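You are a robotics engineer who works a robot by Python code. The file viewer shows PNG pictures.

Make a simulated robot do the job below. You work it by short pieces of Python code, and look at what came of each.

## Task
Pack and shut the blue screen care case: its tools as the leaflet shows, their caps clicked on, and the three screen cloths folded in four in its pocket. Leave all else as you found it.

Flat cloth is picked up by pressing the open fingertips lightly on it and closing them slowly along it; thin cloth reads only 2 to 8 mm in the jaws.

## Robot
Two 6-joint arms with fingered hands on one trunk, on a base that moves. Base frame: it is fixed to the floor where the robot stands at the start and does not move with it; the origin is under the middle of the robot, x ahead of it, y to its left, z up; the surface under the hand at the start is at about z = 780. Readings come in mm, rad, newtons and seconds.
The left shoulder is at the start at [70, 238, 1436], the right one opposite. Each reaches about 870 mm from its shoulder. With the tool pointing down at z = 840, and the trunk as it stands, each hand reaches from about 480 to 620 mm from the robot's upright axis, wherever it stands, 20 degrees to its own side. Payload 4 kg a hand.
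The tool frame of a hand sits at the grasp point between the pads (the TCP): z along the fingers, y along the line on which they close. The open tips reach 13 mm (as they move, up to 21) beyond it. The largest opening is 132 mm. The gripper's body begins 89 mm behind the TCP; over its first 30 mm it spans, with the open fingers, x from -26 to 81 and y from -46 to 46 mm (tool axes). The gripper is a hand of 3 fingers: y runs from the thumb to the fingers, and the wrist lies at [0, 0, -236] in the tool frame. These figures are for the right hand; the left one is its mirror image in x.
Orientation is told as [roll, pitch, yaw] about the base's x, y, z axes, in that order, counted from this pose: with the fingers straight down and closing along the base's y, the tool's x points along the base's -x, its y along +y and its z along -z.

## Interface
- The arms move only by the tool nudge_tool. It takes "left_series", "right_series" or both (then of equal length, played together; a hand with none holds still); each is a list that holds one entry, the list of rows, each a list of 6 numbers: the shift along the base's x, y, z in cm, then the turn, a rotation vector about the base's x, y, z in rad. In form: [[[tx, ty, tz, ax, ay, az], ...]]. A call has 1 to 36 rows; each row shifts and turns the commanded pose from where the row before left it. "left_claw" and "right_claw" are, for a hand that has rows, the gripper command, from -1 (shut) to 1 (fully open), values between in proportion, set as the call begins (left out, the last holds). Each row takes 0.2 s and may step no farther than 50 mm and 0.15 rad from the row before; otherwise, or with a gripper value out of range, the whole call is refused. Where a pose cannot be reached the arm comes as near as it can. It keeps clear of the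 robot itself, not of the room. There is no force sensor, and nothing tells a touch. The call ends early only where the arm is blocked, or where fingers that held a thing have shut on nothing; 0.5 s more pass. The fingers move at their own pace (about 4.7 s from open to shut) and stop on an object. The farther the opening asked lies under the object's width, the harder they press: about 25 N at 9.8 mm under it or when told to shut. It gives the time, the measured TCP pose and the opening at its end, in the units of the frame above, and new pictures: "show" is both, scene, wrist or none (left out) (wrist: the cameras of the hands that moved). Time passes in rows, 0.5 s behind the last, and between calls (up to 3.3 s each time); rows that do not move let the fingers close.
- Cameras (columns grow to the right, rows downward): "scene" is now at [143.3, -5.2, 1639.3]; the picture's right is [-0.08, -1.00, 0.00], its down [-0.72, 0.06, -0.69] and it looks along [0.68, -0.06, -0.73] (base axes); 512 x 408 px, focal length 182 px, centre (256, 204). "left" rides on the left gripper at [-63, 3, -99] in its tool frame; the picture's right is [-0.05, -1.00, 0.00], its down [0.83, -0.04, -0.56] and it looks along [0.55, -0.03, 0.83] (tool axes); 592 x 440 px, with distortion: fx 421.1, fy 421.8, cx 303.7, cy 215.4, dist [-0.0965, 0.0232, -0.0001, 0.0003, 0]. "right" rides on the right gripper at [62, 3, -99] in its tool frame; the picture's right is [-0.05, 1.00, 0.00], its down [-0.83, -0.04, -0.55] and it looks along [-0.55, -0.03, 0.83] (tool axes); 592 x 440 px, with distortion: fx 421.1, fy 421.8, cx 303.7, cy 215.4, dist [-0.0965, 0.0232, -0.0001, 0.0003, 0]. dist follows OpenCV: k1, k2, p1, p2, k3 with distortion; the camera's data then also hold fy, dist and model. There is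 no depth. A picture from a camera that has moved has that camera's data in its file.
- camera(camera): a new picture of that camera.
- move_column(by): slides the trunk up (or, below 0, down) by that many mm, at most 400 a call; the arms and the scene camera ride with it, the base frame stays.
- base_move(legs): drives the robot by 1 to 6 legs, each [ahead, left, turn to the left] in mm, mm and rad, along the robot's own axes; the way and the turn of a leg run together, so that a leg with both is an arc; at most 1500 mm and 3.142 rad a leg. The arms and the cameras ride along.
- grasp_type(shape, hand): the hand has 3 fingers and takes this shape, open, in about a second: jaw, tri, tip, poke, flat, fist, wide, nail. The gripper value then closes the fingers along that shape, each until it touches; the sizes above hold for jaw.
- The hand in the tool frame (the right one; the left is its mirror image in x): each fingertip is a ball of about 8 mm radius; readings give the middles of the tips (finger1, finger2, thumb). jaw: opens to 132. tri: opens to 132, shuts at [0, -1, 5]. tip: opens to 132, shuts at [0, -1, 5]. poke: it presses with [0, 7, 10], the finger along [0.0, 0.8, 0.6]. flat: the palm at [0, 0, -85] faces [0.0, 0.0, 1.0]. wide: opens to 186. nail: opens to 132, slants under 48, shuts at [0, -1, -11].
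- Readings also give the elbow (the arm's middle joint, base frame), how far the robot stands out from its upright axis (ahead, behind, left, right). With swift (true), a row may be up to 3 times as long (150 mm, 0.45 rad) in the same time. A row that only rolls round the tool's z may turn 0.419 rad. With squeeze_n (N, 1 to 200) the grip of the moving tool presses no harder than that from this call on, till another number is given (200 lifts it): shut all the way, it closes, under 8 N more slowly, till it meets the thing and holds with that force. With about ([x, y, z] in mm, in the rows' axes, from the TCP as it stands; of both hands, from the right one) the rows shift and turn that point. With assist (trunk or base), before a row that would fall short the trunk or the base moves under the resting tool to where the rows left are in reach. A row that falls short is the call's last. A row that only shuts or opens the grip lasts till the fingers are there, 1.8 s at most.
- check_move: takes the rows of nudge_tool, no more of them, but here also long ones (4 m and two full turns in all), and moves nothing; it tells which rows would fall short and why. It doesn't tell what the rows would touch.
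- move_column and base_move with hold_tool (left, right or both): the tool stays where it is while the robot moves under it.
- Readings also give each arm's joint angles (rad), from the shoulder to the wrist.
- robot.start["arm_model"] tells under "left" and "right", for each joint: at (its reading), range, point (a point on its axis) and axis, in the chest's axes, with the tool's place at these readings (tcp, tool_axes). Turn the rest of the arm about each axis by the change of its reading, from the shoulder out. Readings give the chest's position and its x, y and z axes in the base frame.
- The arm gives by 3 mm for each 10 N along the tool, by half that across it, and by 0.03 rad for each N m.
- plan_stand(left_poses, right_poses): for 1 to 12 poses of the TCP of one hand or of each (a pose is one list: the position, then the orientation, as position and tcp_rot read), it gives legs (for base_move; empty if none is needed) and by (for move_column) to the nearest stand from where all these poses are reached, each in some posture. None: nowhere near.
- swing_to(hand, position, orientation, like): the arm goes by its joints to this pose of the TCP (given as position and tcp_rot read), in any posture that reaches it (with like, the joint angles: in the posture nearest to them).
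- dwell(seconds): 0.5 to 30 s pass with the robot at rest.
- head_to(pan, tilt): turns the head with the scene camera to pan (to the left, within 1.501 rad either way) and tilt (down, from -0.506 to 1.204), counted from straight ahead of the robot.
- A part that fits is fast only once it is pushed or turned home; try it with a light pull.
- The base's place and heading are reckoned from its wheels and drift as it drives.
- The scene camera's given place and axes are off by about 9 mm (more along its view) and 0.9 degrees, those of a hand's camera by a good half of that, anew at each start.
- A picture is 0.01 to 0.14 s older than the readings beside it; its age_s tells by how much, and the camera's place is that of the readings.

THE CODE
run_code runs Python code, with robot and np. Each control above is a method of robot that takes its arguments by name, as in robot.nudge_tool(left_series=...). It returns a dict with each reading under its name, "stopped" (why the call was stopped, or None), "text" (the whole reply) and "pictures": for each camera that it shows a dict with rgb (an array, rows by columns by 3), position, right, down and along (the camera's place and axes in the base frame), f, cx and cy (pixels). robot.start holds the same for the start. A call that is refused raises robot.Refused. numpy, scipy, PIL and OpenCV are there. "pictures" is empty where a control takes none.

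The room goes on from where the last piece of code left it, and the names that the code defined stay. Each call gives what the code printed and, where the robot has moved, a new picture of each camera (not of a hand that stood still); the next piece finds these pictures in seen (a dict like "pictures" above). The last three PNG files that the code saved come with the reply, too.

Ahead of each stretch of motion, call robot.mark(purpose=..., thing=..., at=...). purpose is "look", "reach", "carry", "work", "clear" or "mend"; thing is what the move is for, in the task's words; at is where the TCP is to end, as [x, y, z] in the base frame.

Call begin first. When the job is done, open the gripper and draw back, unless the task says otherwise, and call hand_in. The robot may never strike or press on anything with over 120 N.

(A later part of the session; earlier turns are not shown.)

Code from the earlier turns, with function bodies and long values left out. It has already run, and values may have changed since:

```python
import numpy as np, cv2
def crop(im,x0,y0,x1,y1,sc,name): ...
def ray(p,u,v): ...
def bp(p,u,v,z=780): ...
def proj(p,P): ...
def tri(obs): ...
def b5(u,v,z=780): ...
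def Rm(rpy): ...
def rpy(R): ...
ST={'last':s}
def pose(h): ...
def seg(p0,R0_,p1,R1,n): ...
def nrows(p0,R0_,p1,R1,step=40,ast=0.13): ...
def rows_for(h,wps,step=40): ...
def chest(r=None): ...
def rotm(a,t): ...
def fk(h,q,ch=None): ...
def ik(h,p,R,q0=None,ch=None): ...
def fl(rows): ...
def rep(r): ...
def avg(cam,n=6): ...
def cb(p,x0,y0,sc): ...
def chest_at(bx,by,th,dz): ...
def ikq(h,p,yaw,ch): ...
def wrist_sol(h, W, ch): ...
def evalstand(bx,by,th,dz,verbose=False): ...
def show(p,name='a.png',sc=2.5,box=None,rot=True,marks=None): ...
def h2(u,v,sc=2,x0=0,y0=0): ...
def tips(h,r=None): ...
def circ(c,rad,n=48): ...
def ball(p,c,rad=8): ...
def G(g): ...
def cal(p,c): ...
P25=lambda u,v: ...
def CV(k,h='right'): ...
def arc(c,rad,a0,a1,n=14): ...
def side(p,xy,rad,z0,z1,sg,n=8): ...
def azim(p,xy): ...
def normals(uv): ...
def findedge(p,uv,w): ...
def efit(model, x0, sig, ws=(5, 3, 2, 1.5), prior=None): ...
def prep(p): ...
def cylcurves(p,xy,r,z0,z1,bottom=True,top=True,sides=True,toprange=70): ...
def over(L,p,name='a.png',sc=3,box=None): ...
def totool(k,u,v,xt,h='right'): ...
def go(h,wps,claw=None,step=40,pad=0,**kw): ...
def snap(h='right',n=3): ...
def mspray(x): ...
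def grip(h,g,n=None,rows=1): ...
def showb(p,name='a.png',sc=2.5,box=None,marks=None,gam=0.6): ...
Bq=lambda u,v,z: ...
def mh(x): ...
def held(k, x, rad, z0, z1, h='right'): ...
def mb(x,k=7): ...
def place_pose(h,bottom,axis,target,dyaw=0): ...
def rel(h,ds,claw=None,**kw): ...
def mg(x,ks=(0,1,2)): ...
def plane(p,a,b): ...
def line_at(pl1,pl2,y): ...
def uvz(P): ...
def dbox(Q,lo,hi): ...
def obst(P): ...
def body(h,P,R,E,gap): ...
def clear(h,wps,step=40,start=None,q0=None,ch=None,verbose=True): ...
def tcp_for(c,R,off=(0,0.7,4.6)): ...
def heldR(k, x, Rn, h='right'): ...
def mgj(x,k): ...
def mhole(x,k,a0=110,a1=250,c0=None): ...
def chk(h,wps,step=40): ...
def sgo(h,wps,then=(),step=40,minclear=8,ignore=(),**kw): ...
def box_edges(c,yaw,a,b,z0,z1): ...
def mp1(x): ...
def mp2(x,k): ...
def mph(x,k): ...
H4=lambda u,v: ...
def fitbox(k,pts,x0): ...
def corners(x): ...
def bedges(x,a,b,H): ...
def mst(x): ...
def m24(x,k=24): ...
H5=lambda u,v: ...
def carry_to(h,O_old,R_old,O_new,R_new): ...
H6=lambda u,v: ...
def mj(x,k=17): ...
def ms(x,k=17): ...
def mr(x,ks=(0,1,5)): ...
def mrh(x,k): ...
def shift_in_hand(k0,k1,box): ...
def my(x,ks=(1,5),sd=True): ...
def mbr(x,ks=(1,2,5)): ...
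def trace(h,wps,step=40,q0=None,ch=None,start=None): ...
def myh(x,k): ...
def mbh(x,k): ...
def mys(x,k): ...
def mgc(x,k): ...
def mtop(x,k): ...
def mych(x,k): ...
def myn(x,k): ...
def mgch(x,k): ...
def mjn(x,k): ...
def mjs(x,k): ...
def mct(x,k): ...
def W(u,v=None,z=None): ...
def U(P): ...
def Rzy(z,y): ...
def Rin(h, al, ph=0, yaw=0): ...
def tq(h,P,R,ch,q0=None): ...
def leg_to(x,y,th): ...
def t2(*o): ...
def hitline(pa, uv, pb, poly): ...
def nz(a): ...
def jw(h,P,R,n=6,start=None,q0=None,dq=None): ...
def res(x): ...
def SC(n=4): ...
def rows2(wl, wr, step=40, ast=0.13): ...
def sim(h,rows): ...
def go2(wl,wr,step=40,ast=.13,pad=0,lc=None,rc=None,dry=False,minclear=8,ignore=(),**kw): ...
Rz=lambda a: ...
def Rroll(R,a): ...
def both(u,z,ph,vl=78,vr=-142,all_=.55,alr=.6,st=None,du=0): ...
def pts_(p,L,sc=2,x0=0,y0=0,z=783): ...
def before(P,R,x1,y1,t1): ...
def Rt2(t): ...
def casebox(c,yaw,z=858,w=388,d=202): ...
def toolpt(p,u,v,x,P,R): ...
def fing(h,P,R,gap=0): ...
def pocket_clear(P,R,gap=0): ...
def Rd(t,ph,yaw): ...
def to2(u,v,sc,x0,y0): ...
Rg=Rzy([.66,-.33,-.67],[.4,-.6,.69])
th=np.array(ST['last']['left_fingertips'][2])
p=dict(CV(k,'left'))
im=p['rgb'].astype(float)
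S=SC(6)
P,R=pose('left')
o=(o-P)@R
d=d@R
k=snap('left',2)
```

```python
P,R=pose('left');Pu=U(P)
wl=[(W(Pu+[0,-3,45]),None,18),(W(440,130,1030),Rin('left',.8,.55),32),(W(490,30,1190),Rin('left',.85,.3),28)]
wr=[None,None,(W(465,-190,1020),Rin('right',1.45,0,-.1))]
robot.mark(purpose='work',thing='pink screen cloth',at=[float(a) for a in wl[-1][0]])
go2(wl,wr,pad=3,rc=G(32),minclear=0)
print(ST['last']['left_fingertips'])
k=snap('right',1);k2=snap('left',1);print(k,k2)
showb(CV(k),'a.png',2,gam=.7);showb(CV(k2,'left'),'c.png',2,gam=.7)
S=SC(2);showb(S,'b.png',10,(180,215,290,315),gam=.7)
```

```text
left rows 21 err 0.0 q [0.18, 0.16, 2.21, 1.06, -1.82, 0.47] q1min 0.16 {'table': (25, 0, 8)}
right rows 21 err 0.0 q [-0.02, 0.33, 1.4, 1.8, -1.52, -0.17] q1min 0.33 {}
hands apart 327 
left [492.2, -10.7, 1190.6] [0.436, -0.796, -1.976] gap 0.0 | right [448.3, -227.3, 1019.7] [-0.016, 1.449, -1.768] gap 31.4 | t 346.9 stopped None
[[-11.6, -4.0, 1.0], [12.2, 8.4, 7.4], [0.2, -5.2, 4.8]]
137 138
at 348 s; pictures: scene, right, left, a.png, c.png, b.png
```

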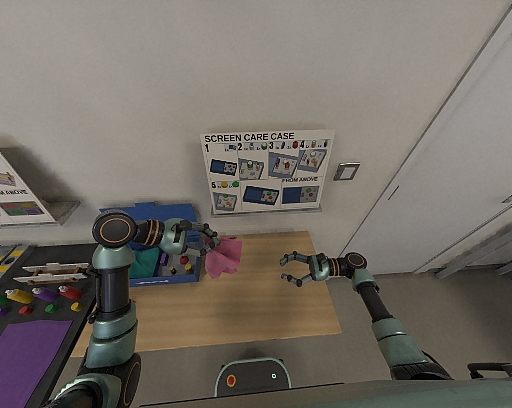

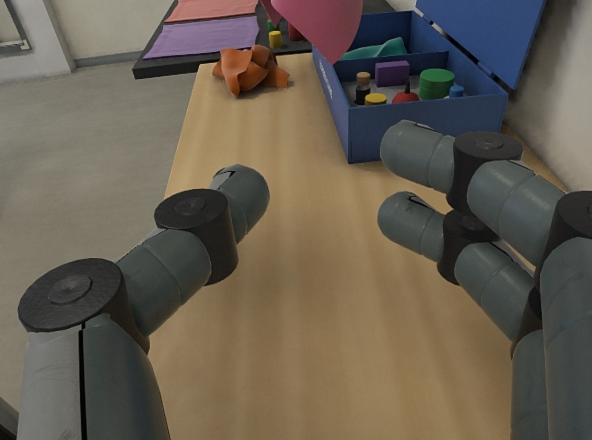

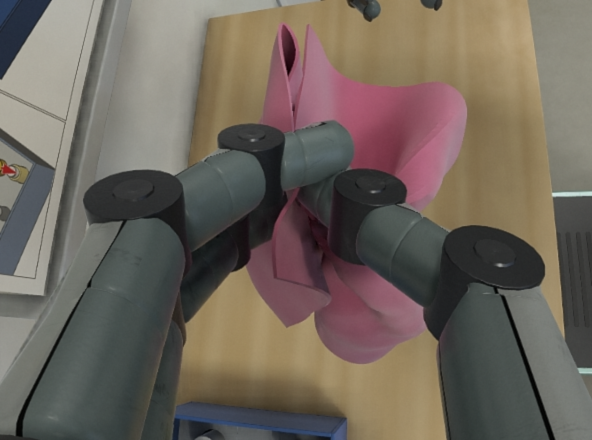

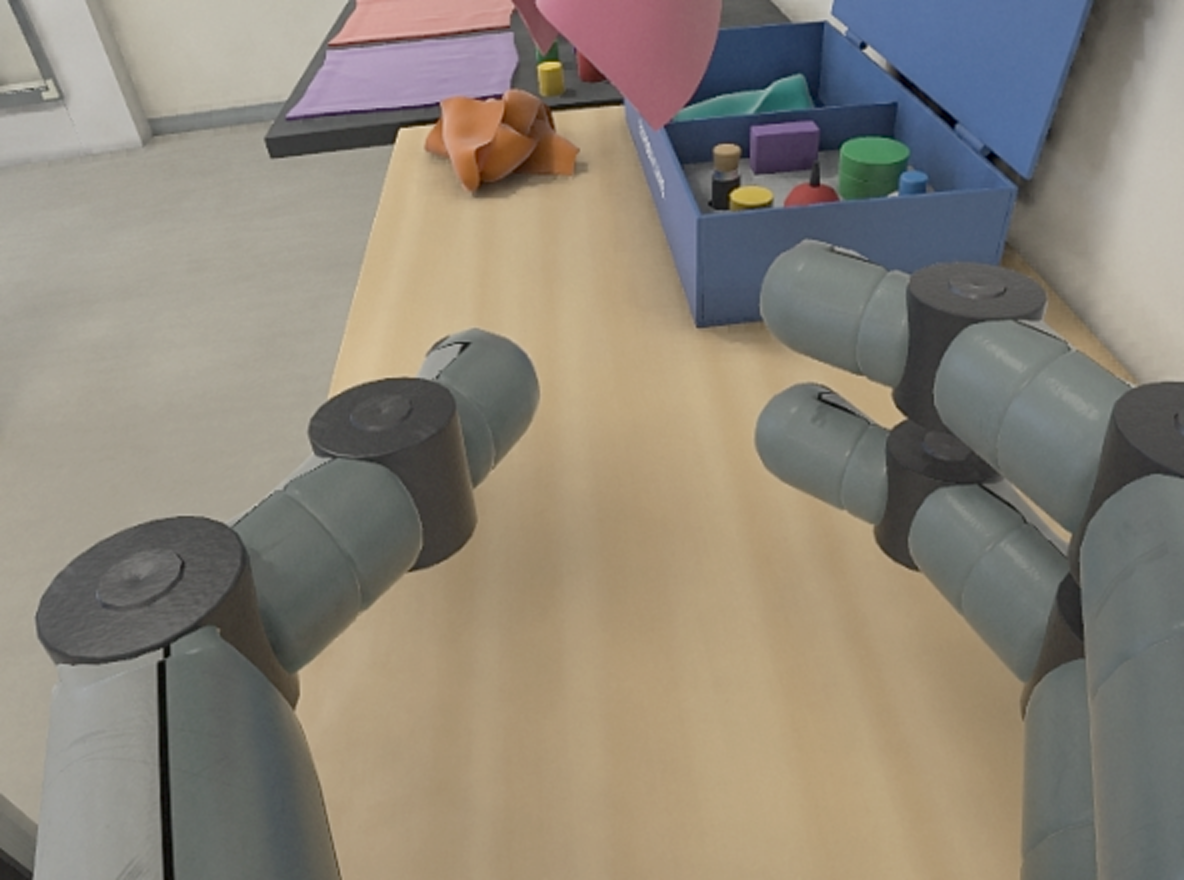

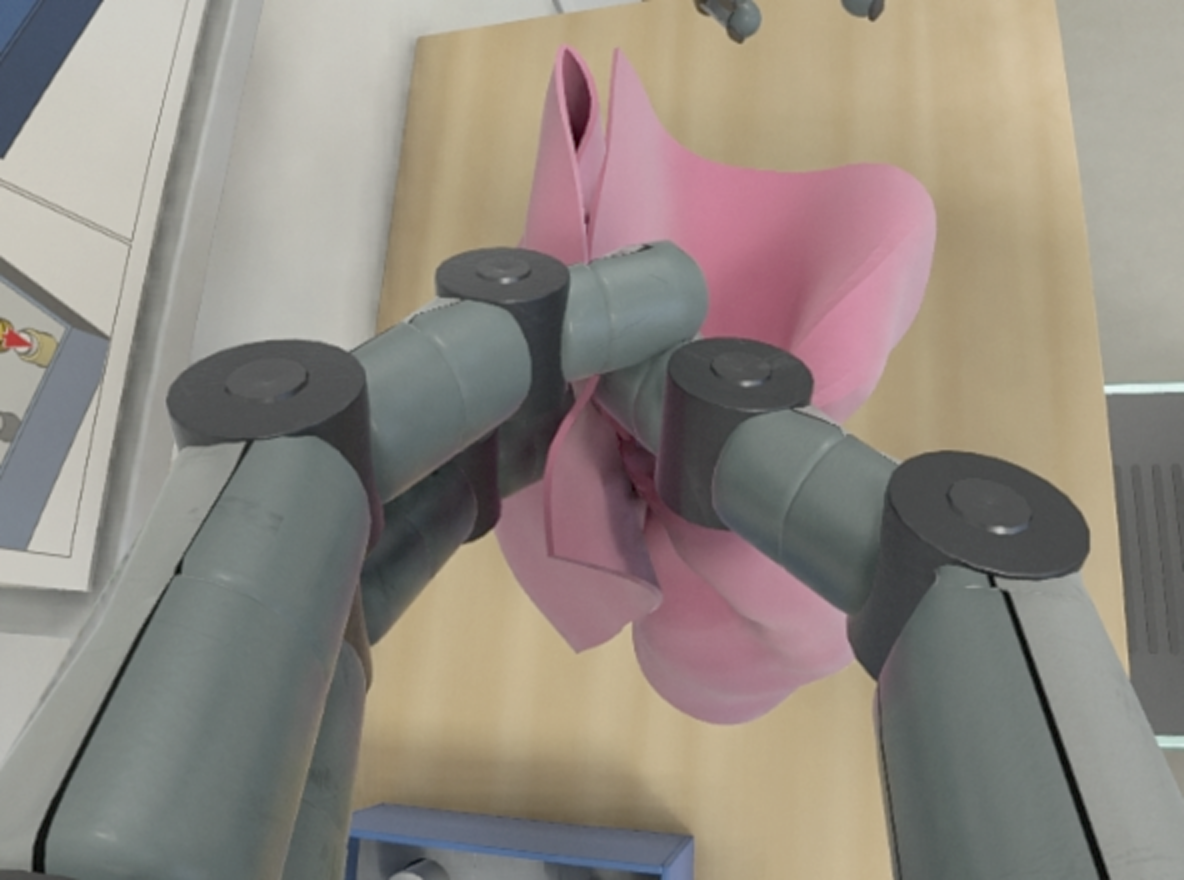

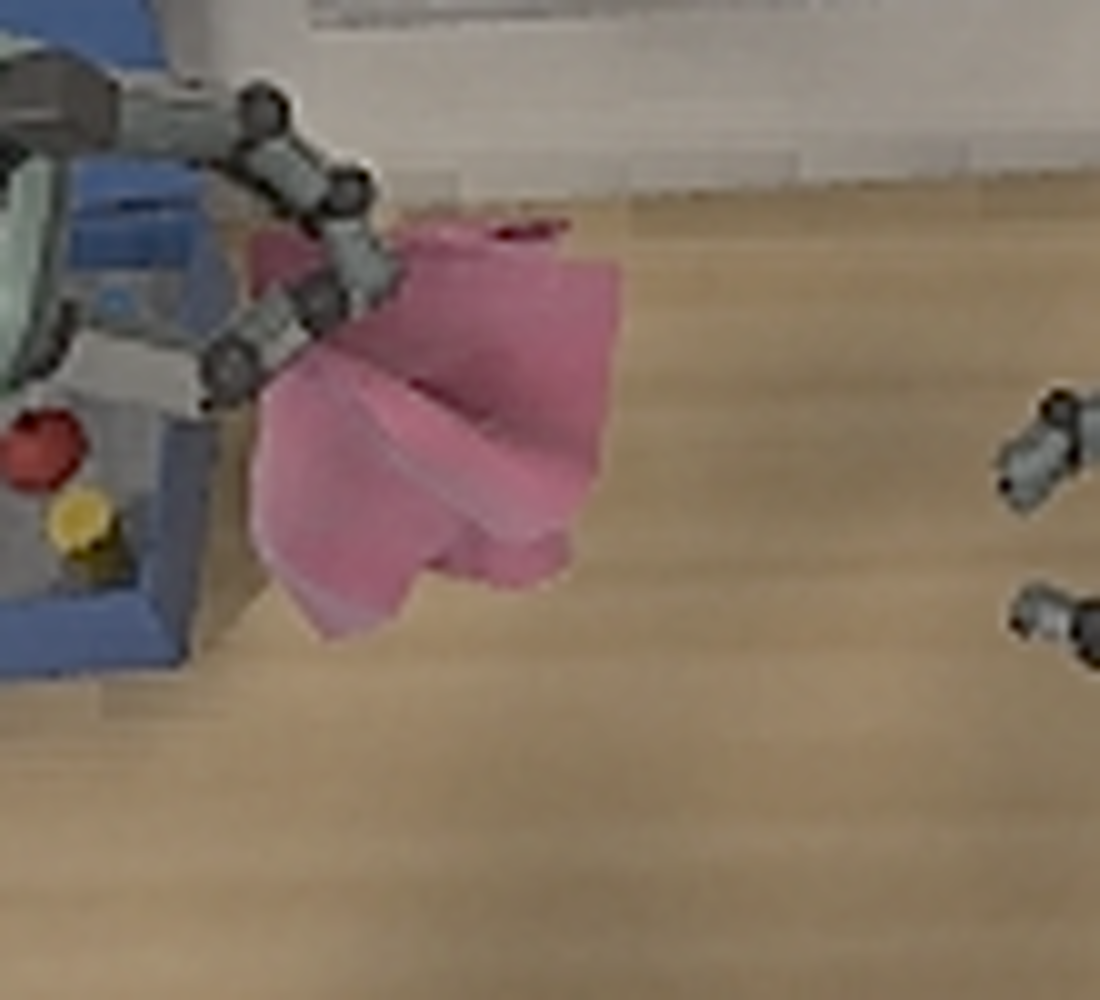

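```python
k=snap('right',2);k2=snap('left',2);S=SC(3);print(k,k2)
showb(CV(k),'a.png',5,(240,0,400,100),gam=.7);showb(CV(k2,'left'),'c.png',2,gam=.7)
showb(S,'b.png',14,(195,228,255,290),gam=.7)
print('right corner',t2((k2,617,48),(S,*to2(620,265,10,180,215))))
print('low',t2((k,660,128),(k2,578,652)))
```

```text
139 140
right corner (array([ 498.5,  -48.1, 1166.7]), [0.6, 0.6])
low (array([533.5,  68.7, 965.3]), [28.5, 28.5])
at 348 s; pictures: a.png, c.png, b.png
```

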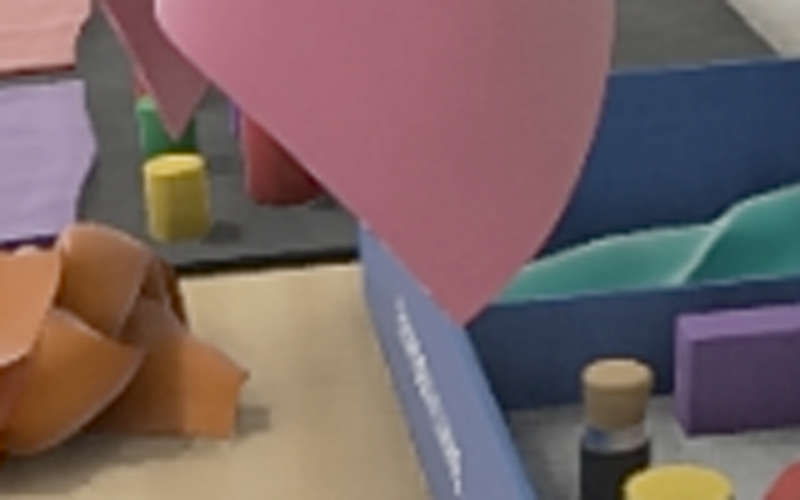

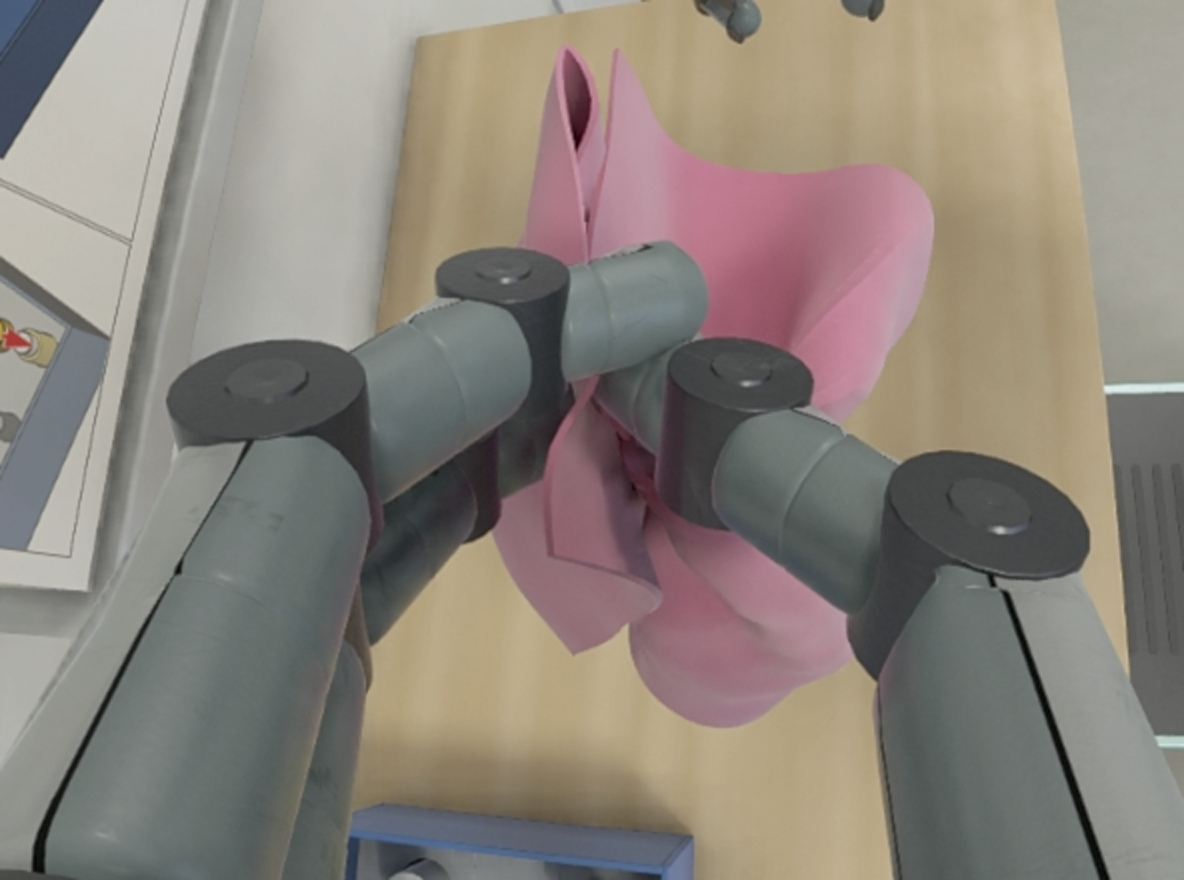

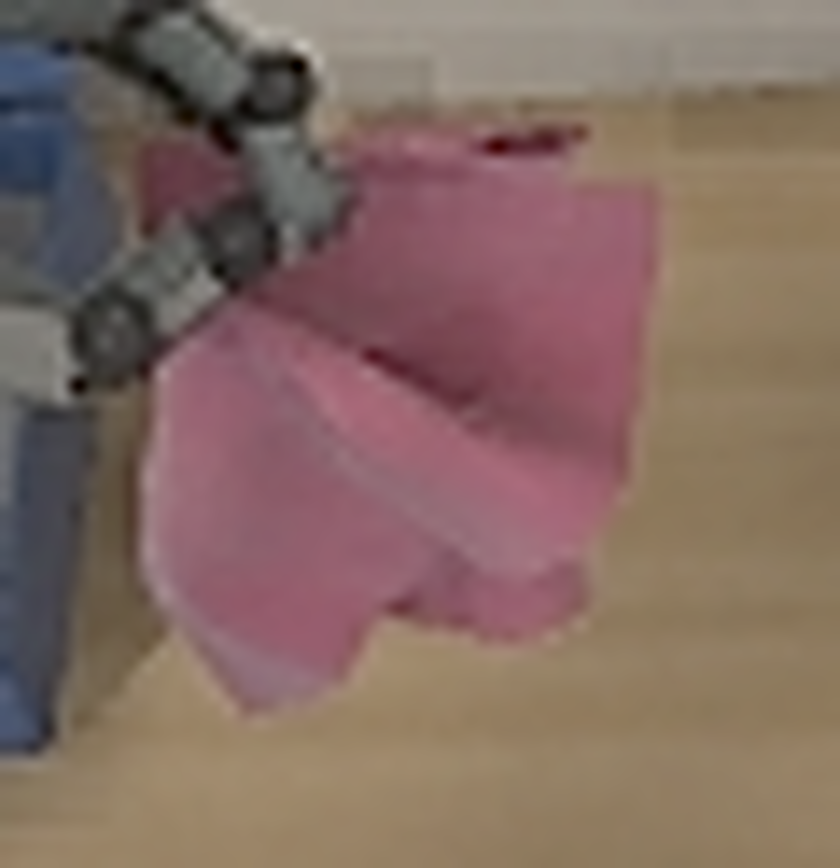

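```python
Cp=W(498.5,-48,1166.7);RB=Rin('right',1.5,0,0);zb=RB[:,2]
robot.mark(purpose='reach',thing='pink screen cloth',at=[float(a) for a in Cp])
go2([None],[(Cp-40*zb+W(-2,0,-14),RB,35)],pad=1,rc=G(22))
k=snap('right',2);k2=snap('left',2);print(k,k2)
showb(CV(k),'a.png',4,(190,0,450,260),gam=.7,marks=[[Cp]]);showb(CV(k2,'left'),'c.png',4,(220,0,420,150),gam=.7,marks=[[Cp]])
```

```text
left rows 6 err 0.0 q [0.18, 0.15, 2.22, 1.05, -1.83, 0.47] q1min 0.15 {}
right rows 6 err 0.0 q [0.12, 0.1, 1.71, 1.6, -1.59, 0.25] q1min 0.1 {}
hands apart 186 
left [491.7, -10.6, 1190.7] [0.436, -0.796, -1.976] gap 0.0 | right [487.6, -127.7, 1156.3] [-0.012, 1.503, -1.663] gap 21.8 | t 349.8 stopped None
141 142
at 351 s; pictures: scene, right, a.png, c.png
```

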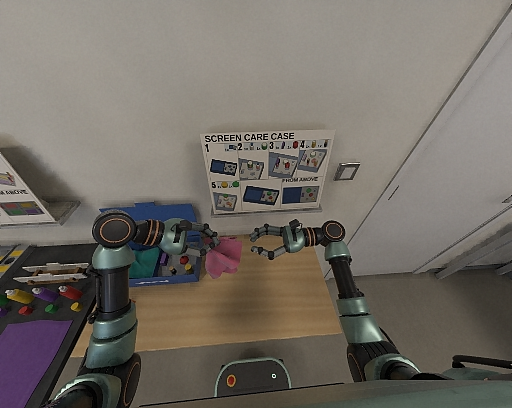

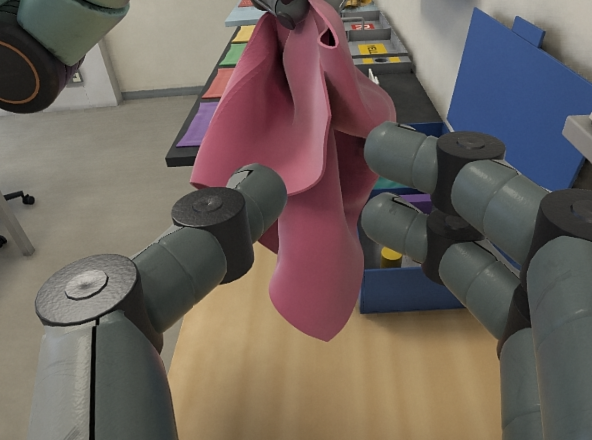

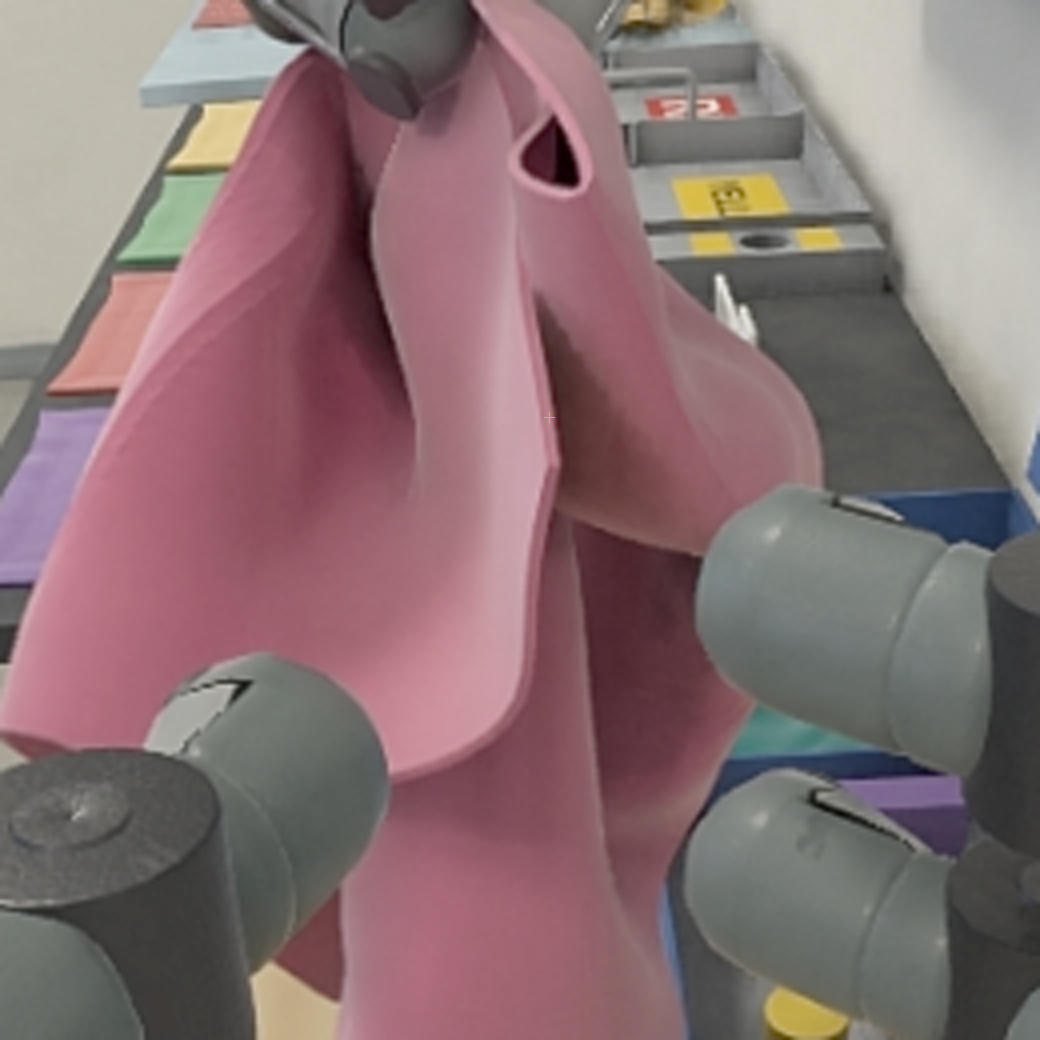

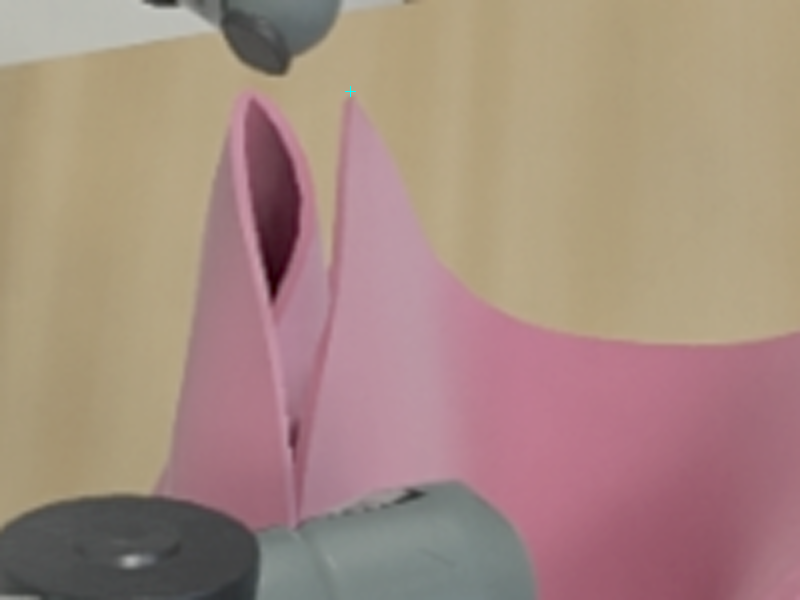

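```python
pr=CV(141);pl=CV(142,'left');P,R=pose('right')
X,e=tri([(pr,*h2(556,465,4,190,0)),(pl,*h2(349,96,4,220,0))]);print(U(X).round(1),e,((X-P)@R).round(1))
up=hitline(pr,to2(528,290,4,190,0),pl,[to2(*q,4,220,0) for q in[(349,96),(335,280),(300,500)]]);dn=hitline(pr,to2(520,690,4,190,0),pl,[to2(*q,4,220,0) for q in[(349,96),(400,190),(440,262),(500,315),(600,340)]])
print(up,dn)
e1=nz(W(up[0])-X);e2=nz(W(dn[0])-X);print(U(e1).round(2),U(e2).round(2),e1@e2)
pin=X+17*(e1+e2);print(((pin-P)@R).round(1))
```

```text
[ 499.2  -50.3 1163.3] [0.3, 0.3] [ 9.6  2.9 37. ]
(array([ 497.7,  -30.5, 1171.8]), np.float64(0.1)) (array([ 495.1,  -46.3, 1138.4]), np.float64(0.4))
[-0.1  0.9  0.4] [-0.2  0.2 -1. ] -0.22738335828868206
[ 0.9 -1.  55.8]
at 351 s; pictures: none, as the robot has not moved
```

```python
go2([None],[(P+R@[0,1,52],None,18)],pad=1)
k=snap('right',1);showb(CV(k),'a.png',4,(190,40,450,300),gam=.7)
robot.mark(purpose='work',thing='pink screen cloth')
rel('right',[[0,0,0]]*6,claw=-1,squeeze_n=25);print(ST['last']['right_fingertips'])
k=snap('right',1);print(k);showb(CV(k),'b.png',4,(190,40,450,300),gam=.7)
```

```text
left rows 4 err 0.0 q [0.18, 0.15, 2.22, 1.05, -1.83, 0.47] q1min 0.15 {}
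right rows 4 err 0.0 q [0.12, -0.07, 1.7, 1.44, -1.61, 0.24] q1min -0.07 {}
hands apart 137 
left [491.1, -10.4, 1190.6] [0.436, -0.798, -1.976] gap 0.0 | right [492.9, -75.7, 1152.2] [-0.012, 1.503, -1.663] gap 21.8 | t 352.7 stopped None
left [491.1, -10.6, 1190.6] [0.436, -0.798, -1.976] gap 0.0 | right [492.9, -75.9, 1152.2] [-0.014, 1.503, -1.665] gap 0.0 | t 356.4 stopped None
[[11.9, 2.4, 4.9], [-12.0, 6.2, 6.1], [-0.1, -4.2, 5.0]]
144
at 356 s; pictures: scene, right, a.png, b.png
```

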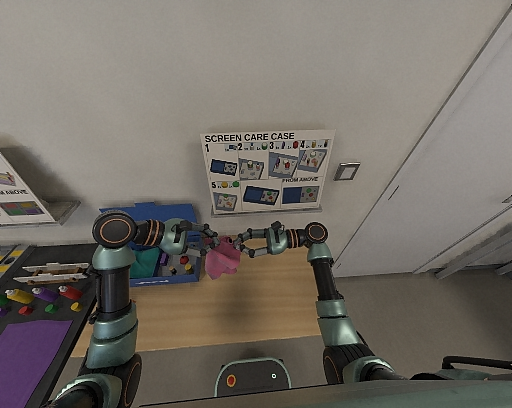

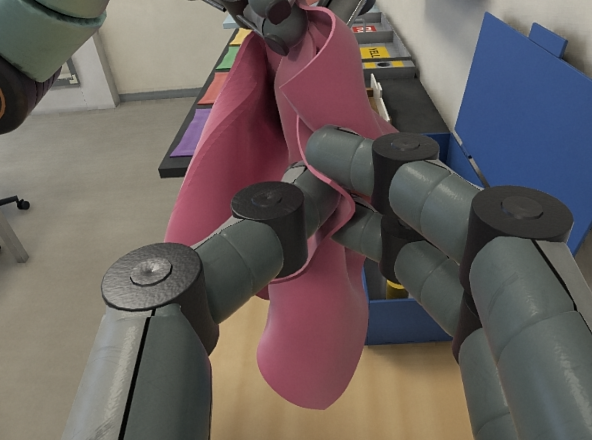

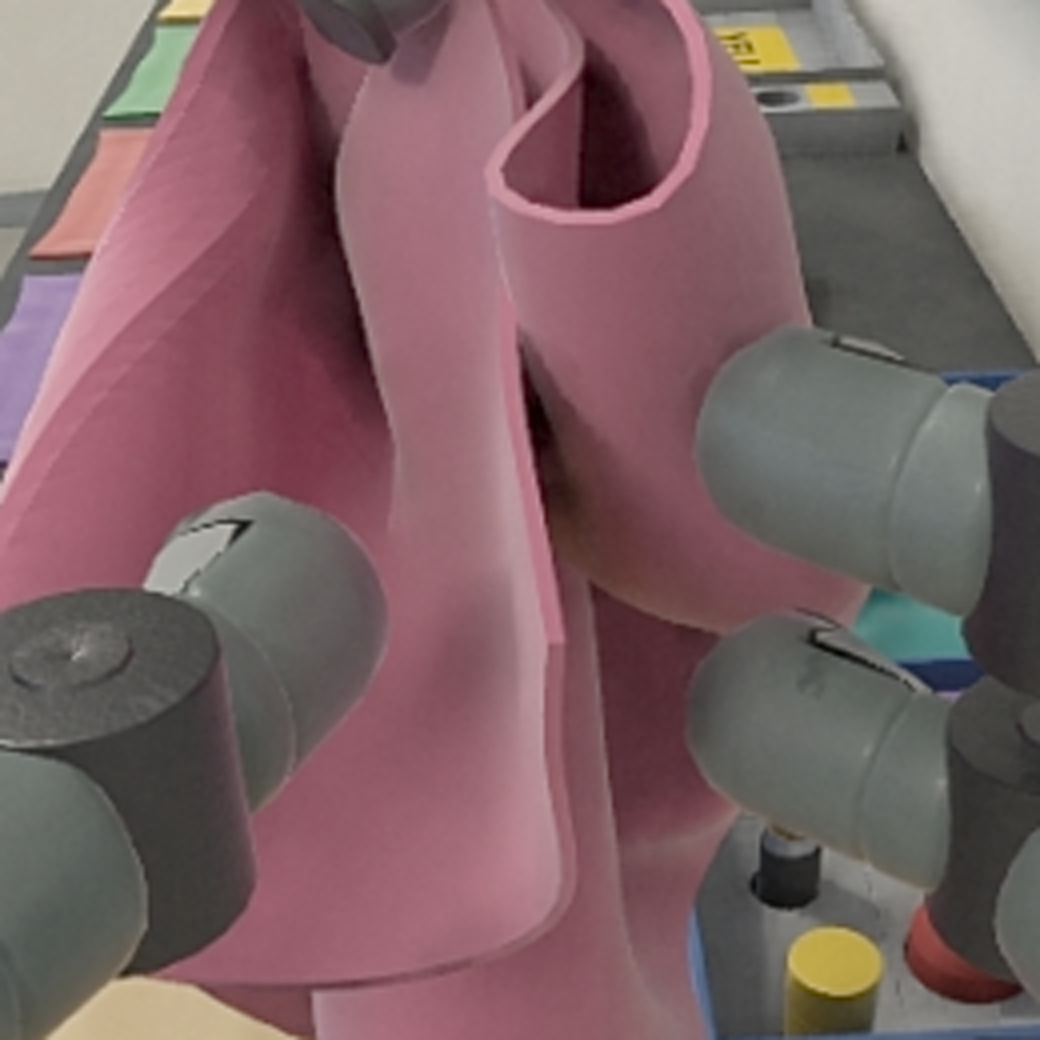

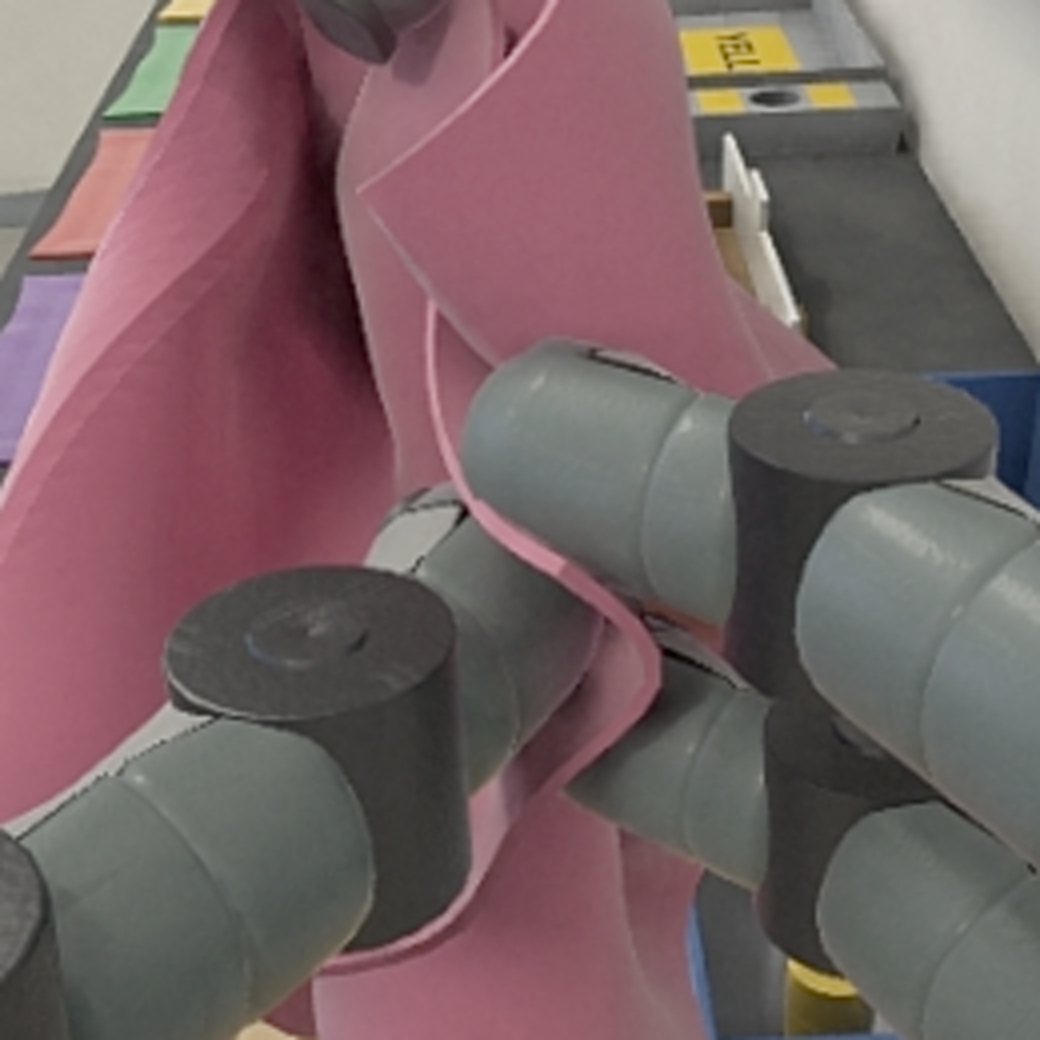

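```python
PL,RLt=pose('left')
wl=[(PL-6*RLt[:,2],None,2),(W(485,110,1170),Rin('left',1.1,.15),30),(W(470,110,1020),Rin('left',1.45,0,.1),40)]
wr=[None,(W(495,-100,1180),Rin('right',1.3,.05)),(W(490,-110,1195),Rin('right',1.1,.1))]
robot.mark(purpose='work',thing='pink screen cloth',at=[float(a) for a in wr[-1][0]])
go2(wl,wr,lc=G(32),pad=6)
k=snap('left',1);k2=snap('right',1);print(k,k2)
showb(CV(k,'left'),'a.png',2,gam=.7);showb(CV(k2),'c.png',2,gam=.7)
S=SC(2);showb(S,'b.png',10,(195,215,305,315),gam=.7)
```

```text
left rows 16 err 0.0 q [-0.03, 0.4, 1.38, 1.87, -1.51, -0.2] q1min 0.16 {}
right rows 16 err 0.0 q [0.21, 0.14, 2.02, 1.3, -1.77, 0.53] q1min -0.07 {}
hands apart 139 
left [476.9, 71.8, 1020.1] [-0.009, -1.452, -1.545] gap 32.6 | right [479.6, -149.3, 1195.4] [0.223, 1.093, -1.454] gap 0.0 | t 359.7 stopped None
145 146
at 363 s; pictures: scene, right, left, a.png, c.png, b.png
```

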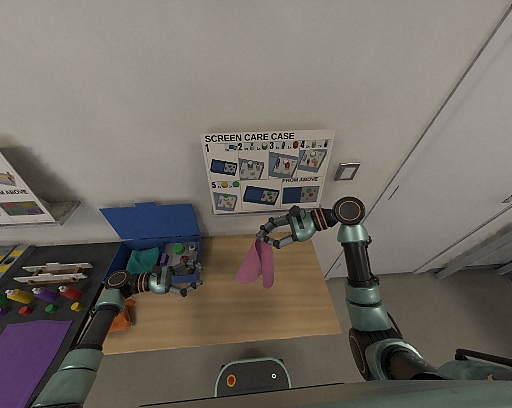

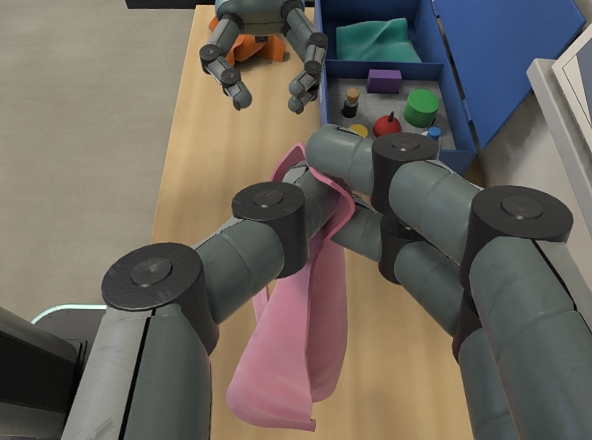

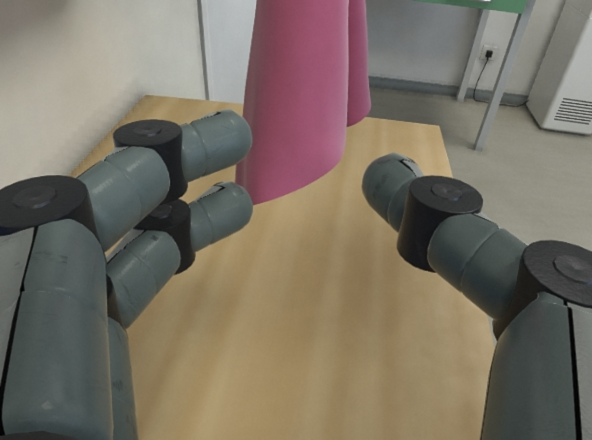

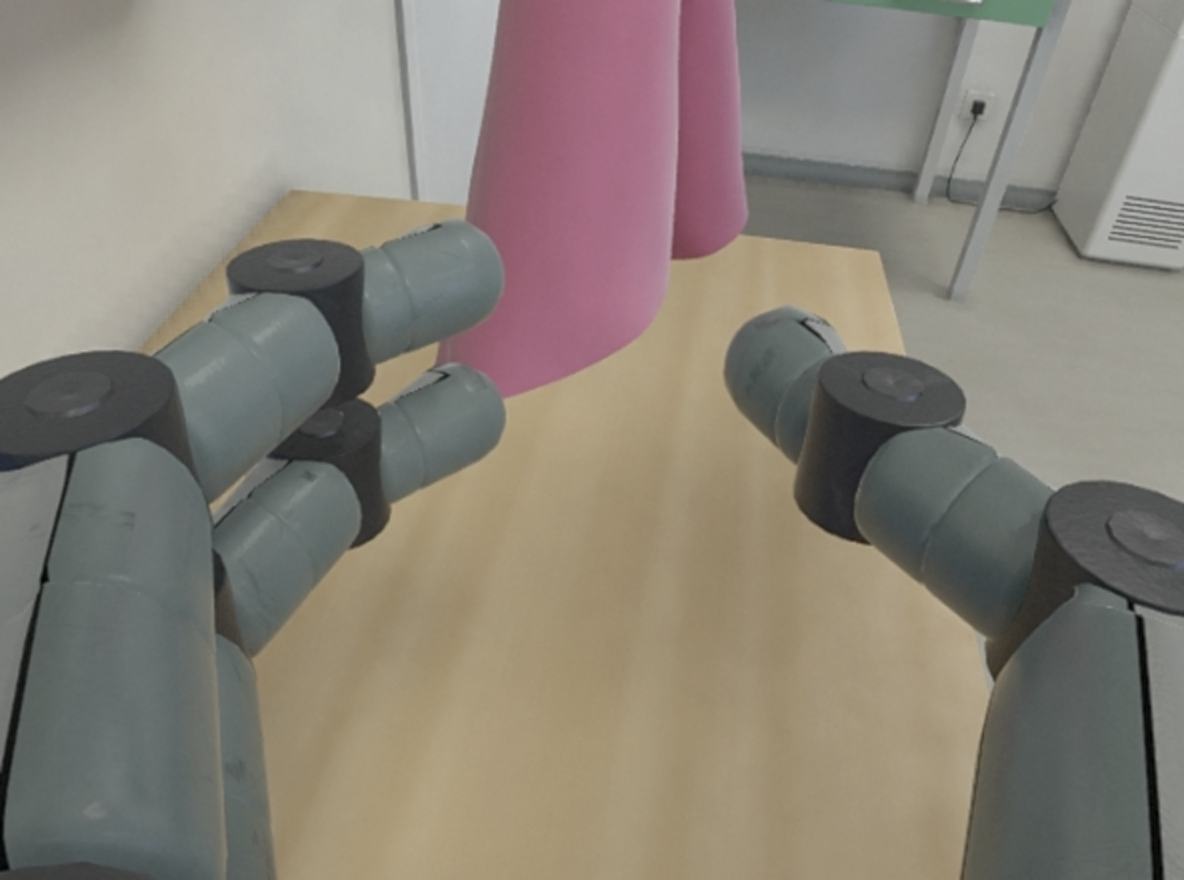

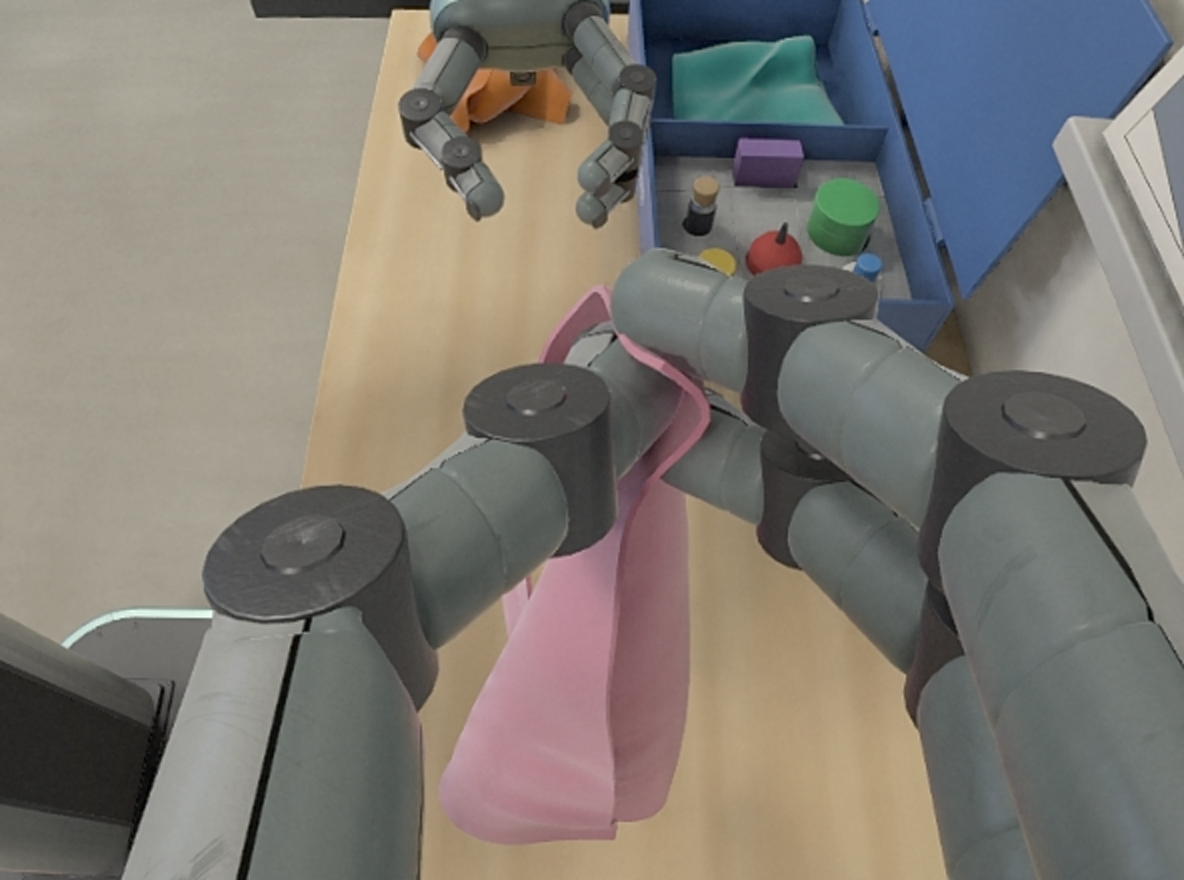

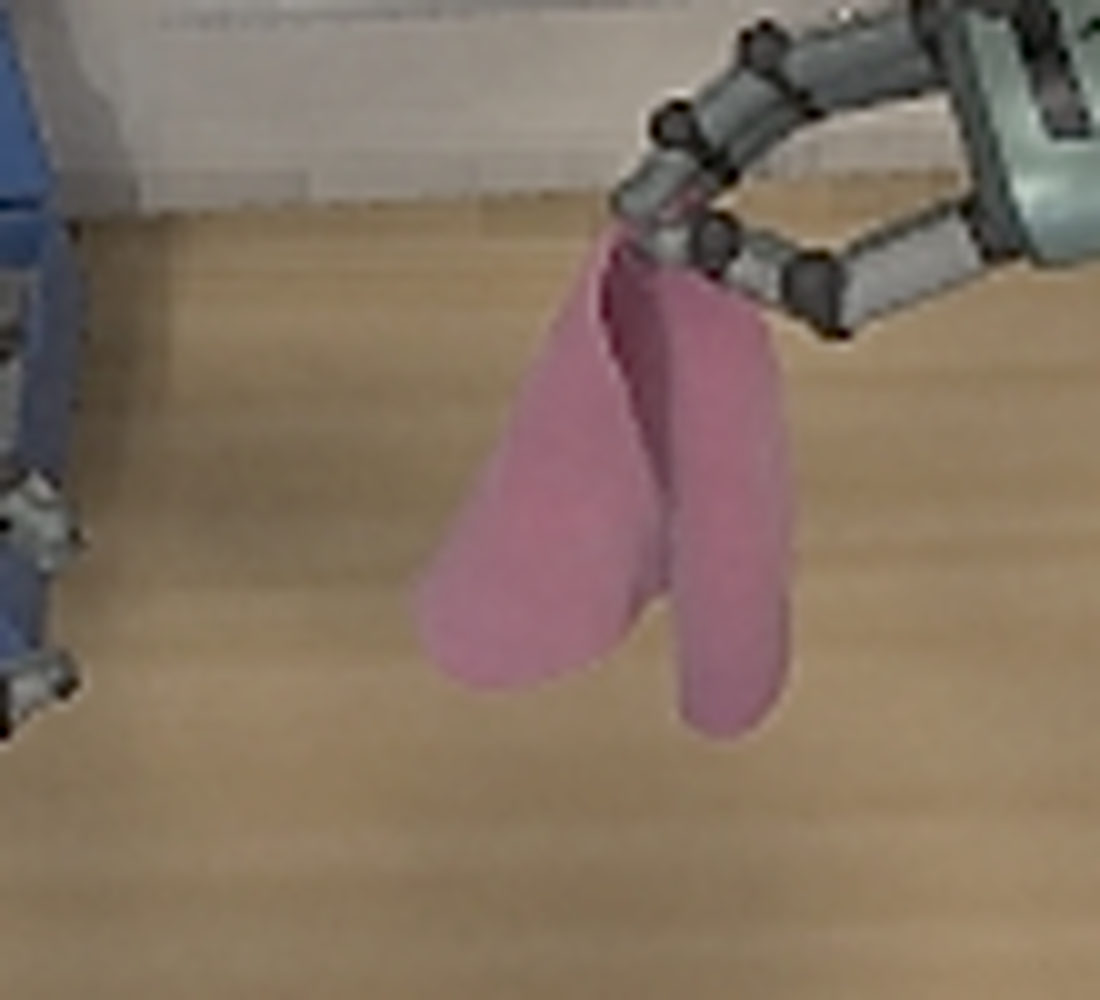

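```python
Ru=Rzy([.45,.7,-.55],[-.3,-.46,-.83])
P,R=pose('right')
wr=jw('right',W(510,-110,1185),Ru,3)
print([U(w[0]).round() for w in wr],tq('right',wr[-1][0],Ru,chest(),ST['last']['right_joint angles']))
wr=[(W(500,-110,1190),wr[1][1]),wr[-1]]
go2([None,None],wr,pad=6,ast=.12)
k=snap('left',1);k2=snap('right',1);print(k,k2)
showb(CV(k,'left'),'a.png',2,gam=.7);showb(CV(k2),'c.png',2,gam=.7)
S=SC(2);showb(S,'b.png',10,(195,215,305,315),gam=.7)
```

```text
[array([ 496., -100., 1187.]), array([ 504., -100., 1184.]), array([ 510., -110., 1185.])] ([0.03, -0.12, 2.31, 0.69, -1.69, 2.43], np.float64(0.0))
left rows 23 err 0.0 q [-0.03, 0.4, 1.38, 1.87, -1.51, -0.2] q1min 0.4 {}
right rows 23 err 0.0 q [0.03, -0.12, 2.31, 0.69, -1.69, 2.43] q1min -0.12 {}
hands apart 328 
left [476.9, 72.0, 1019.9] [-0.012, -1.452, -1.541] gap 32.6 | right [499.8, -150.4, 1185.4] [-0.986, -0.005, 2.494] gap 0.0 | t 368.1 stopped None
147 148
at 371 s; pictures: scene, right, a.png, c.png, b.png
```

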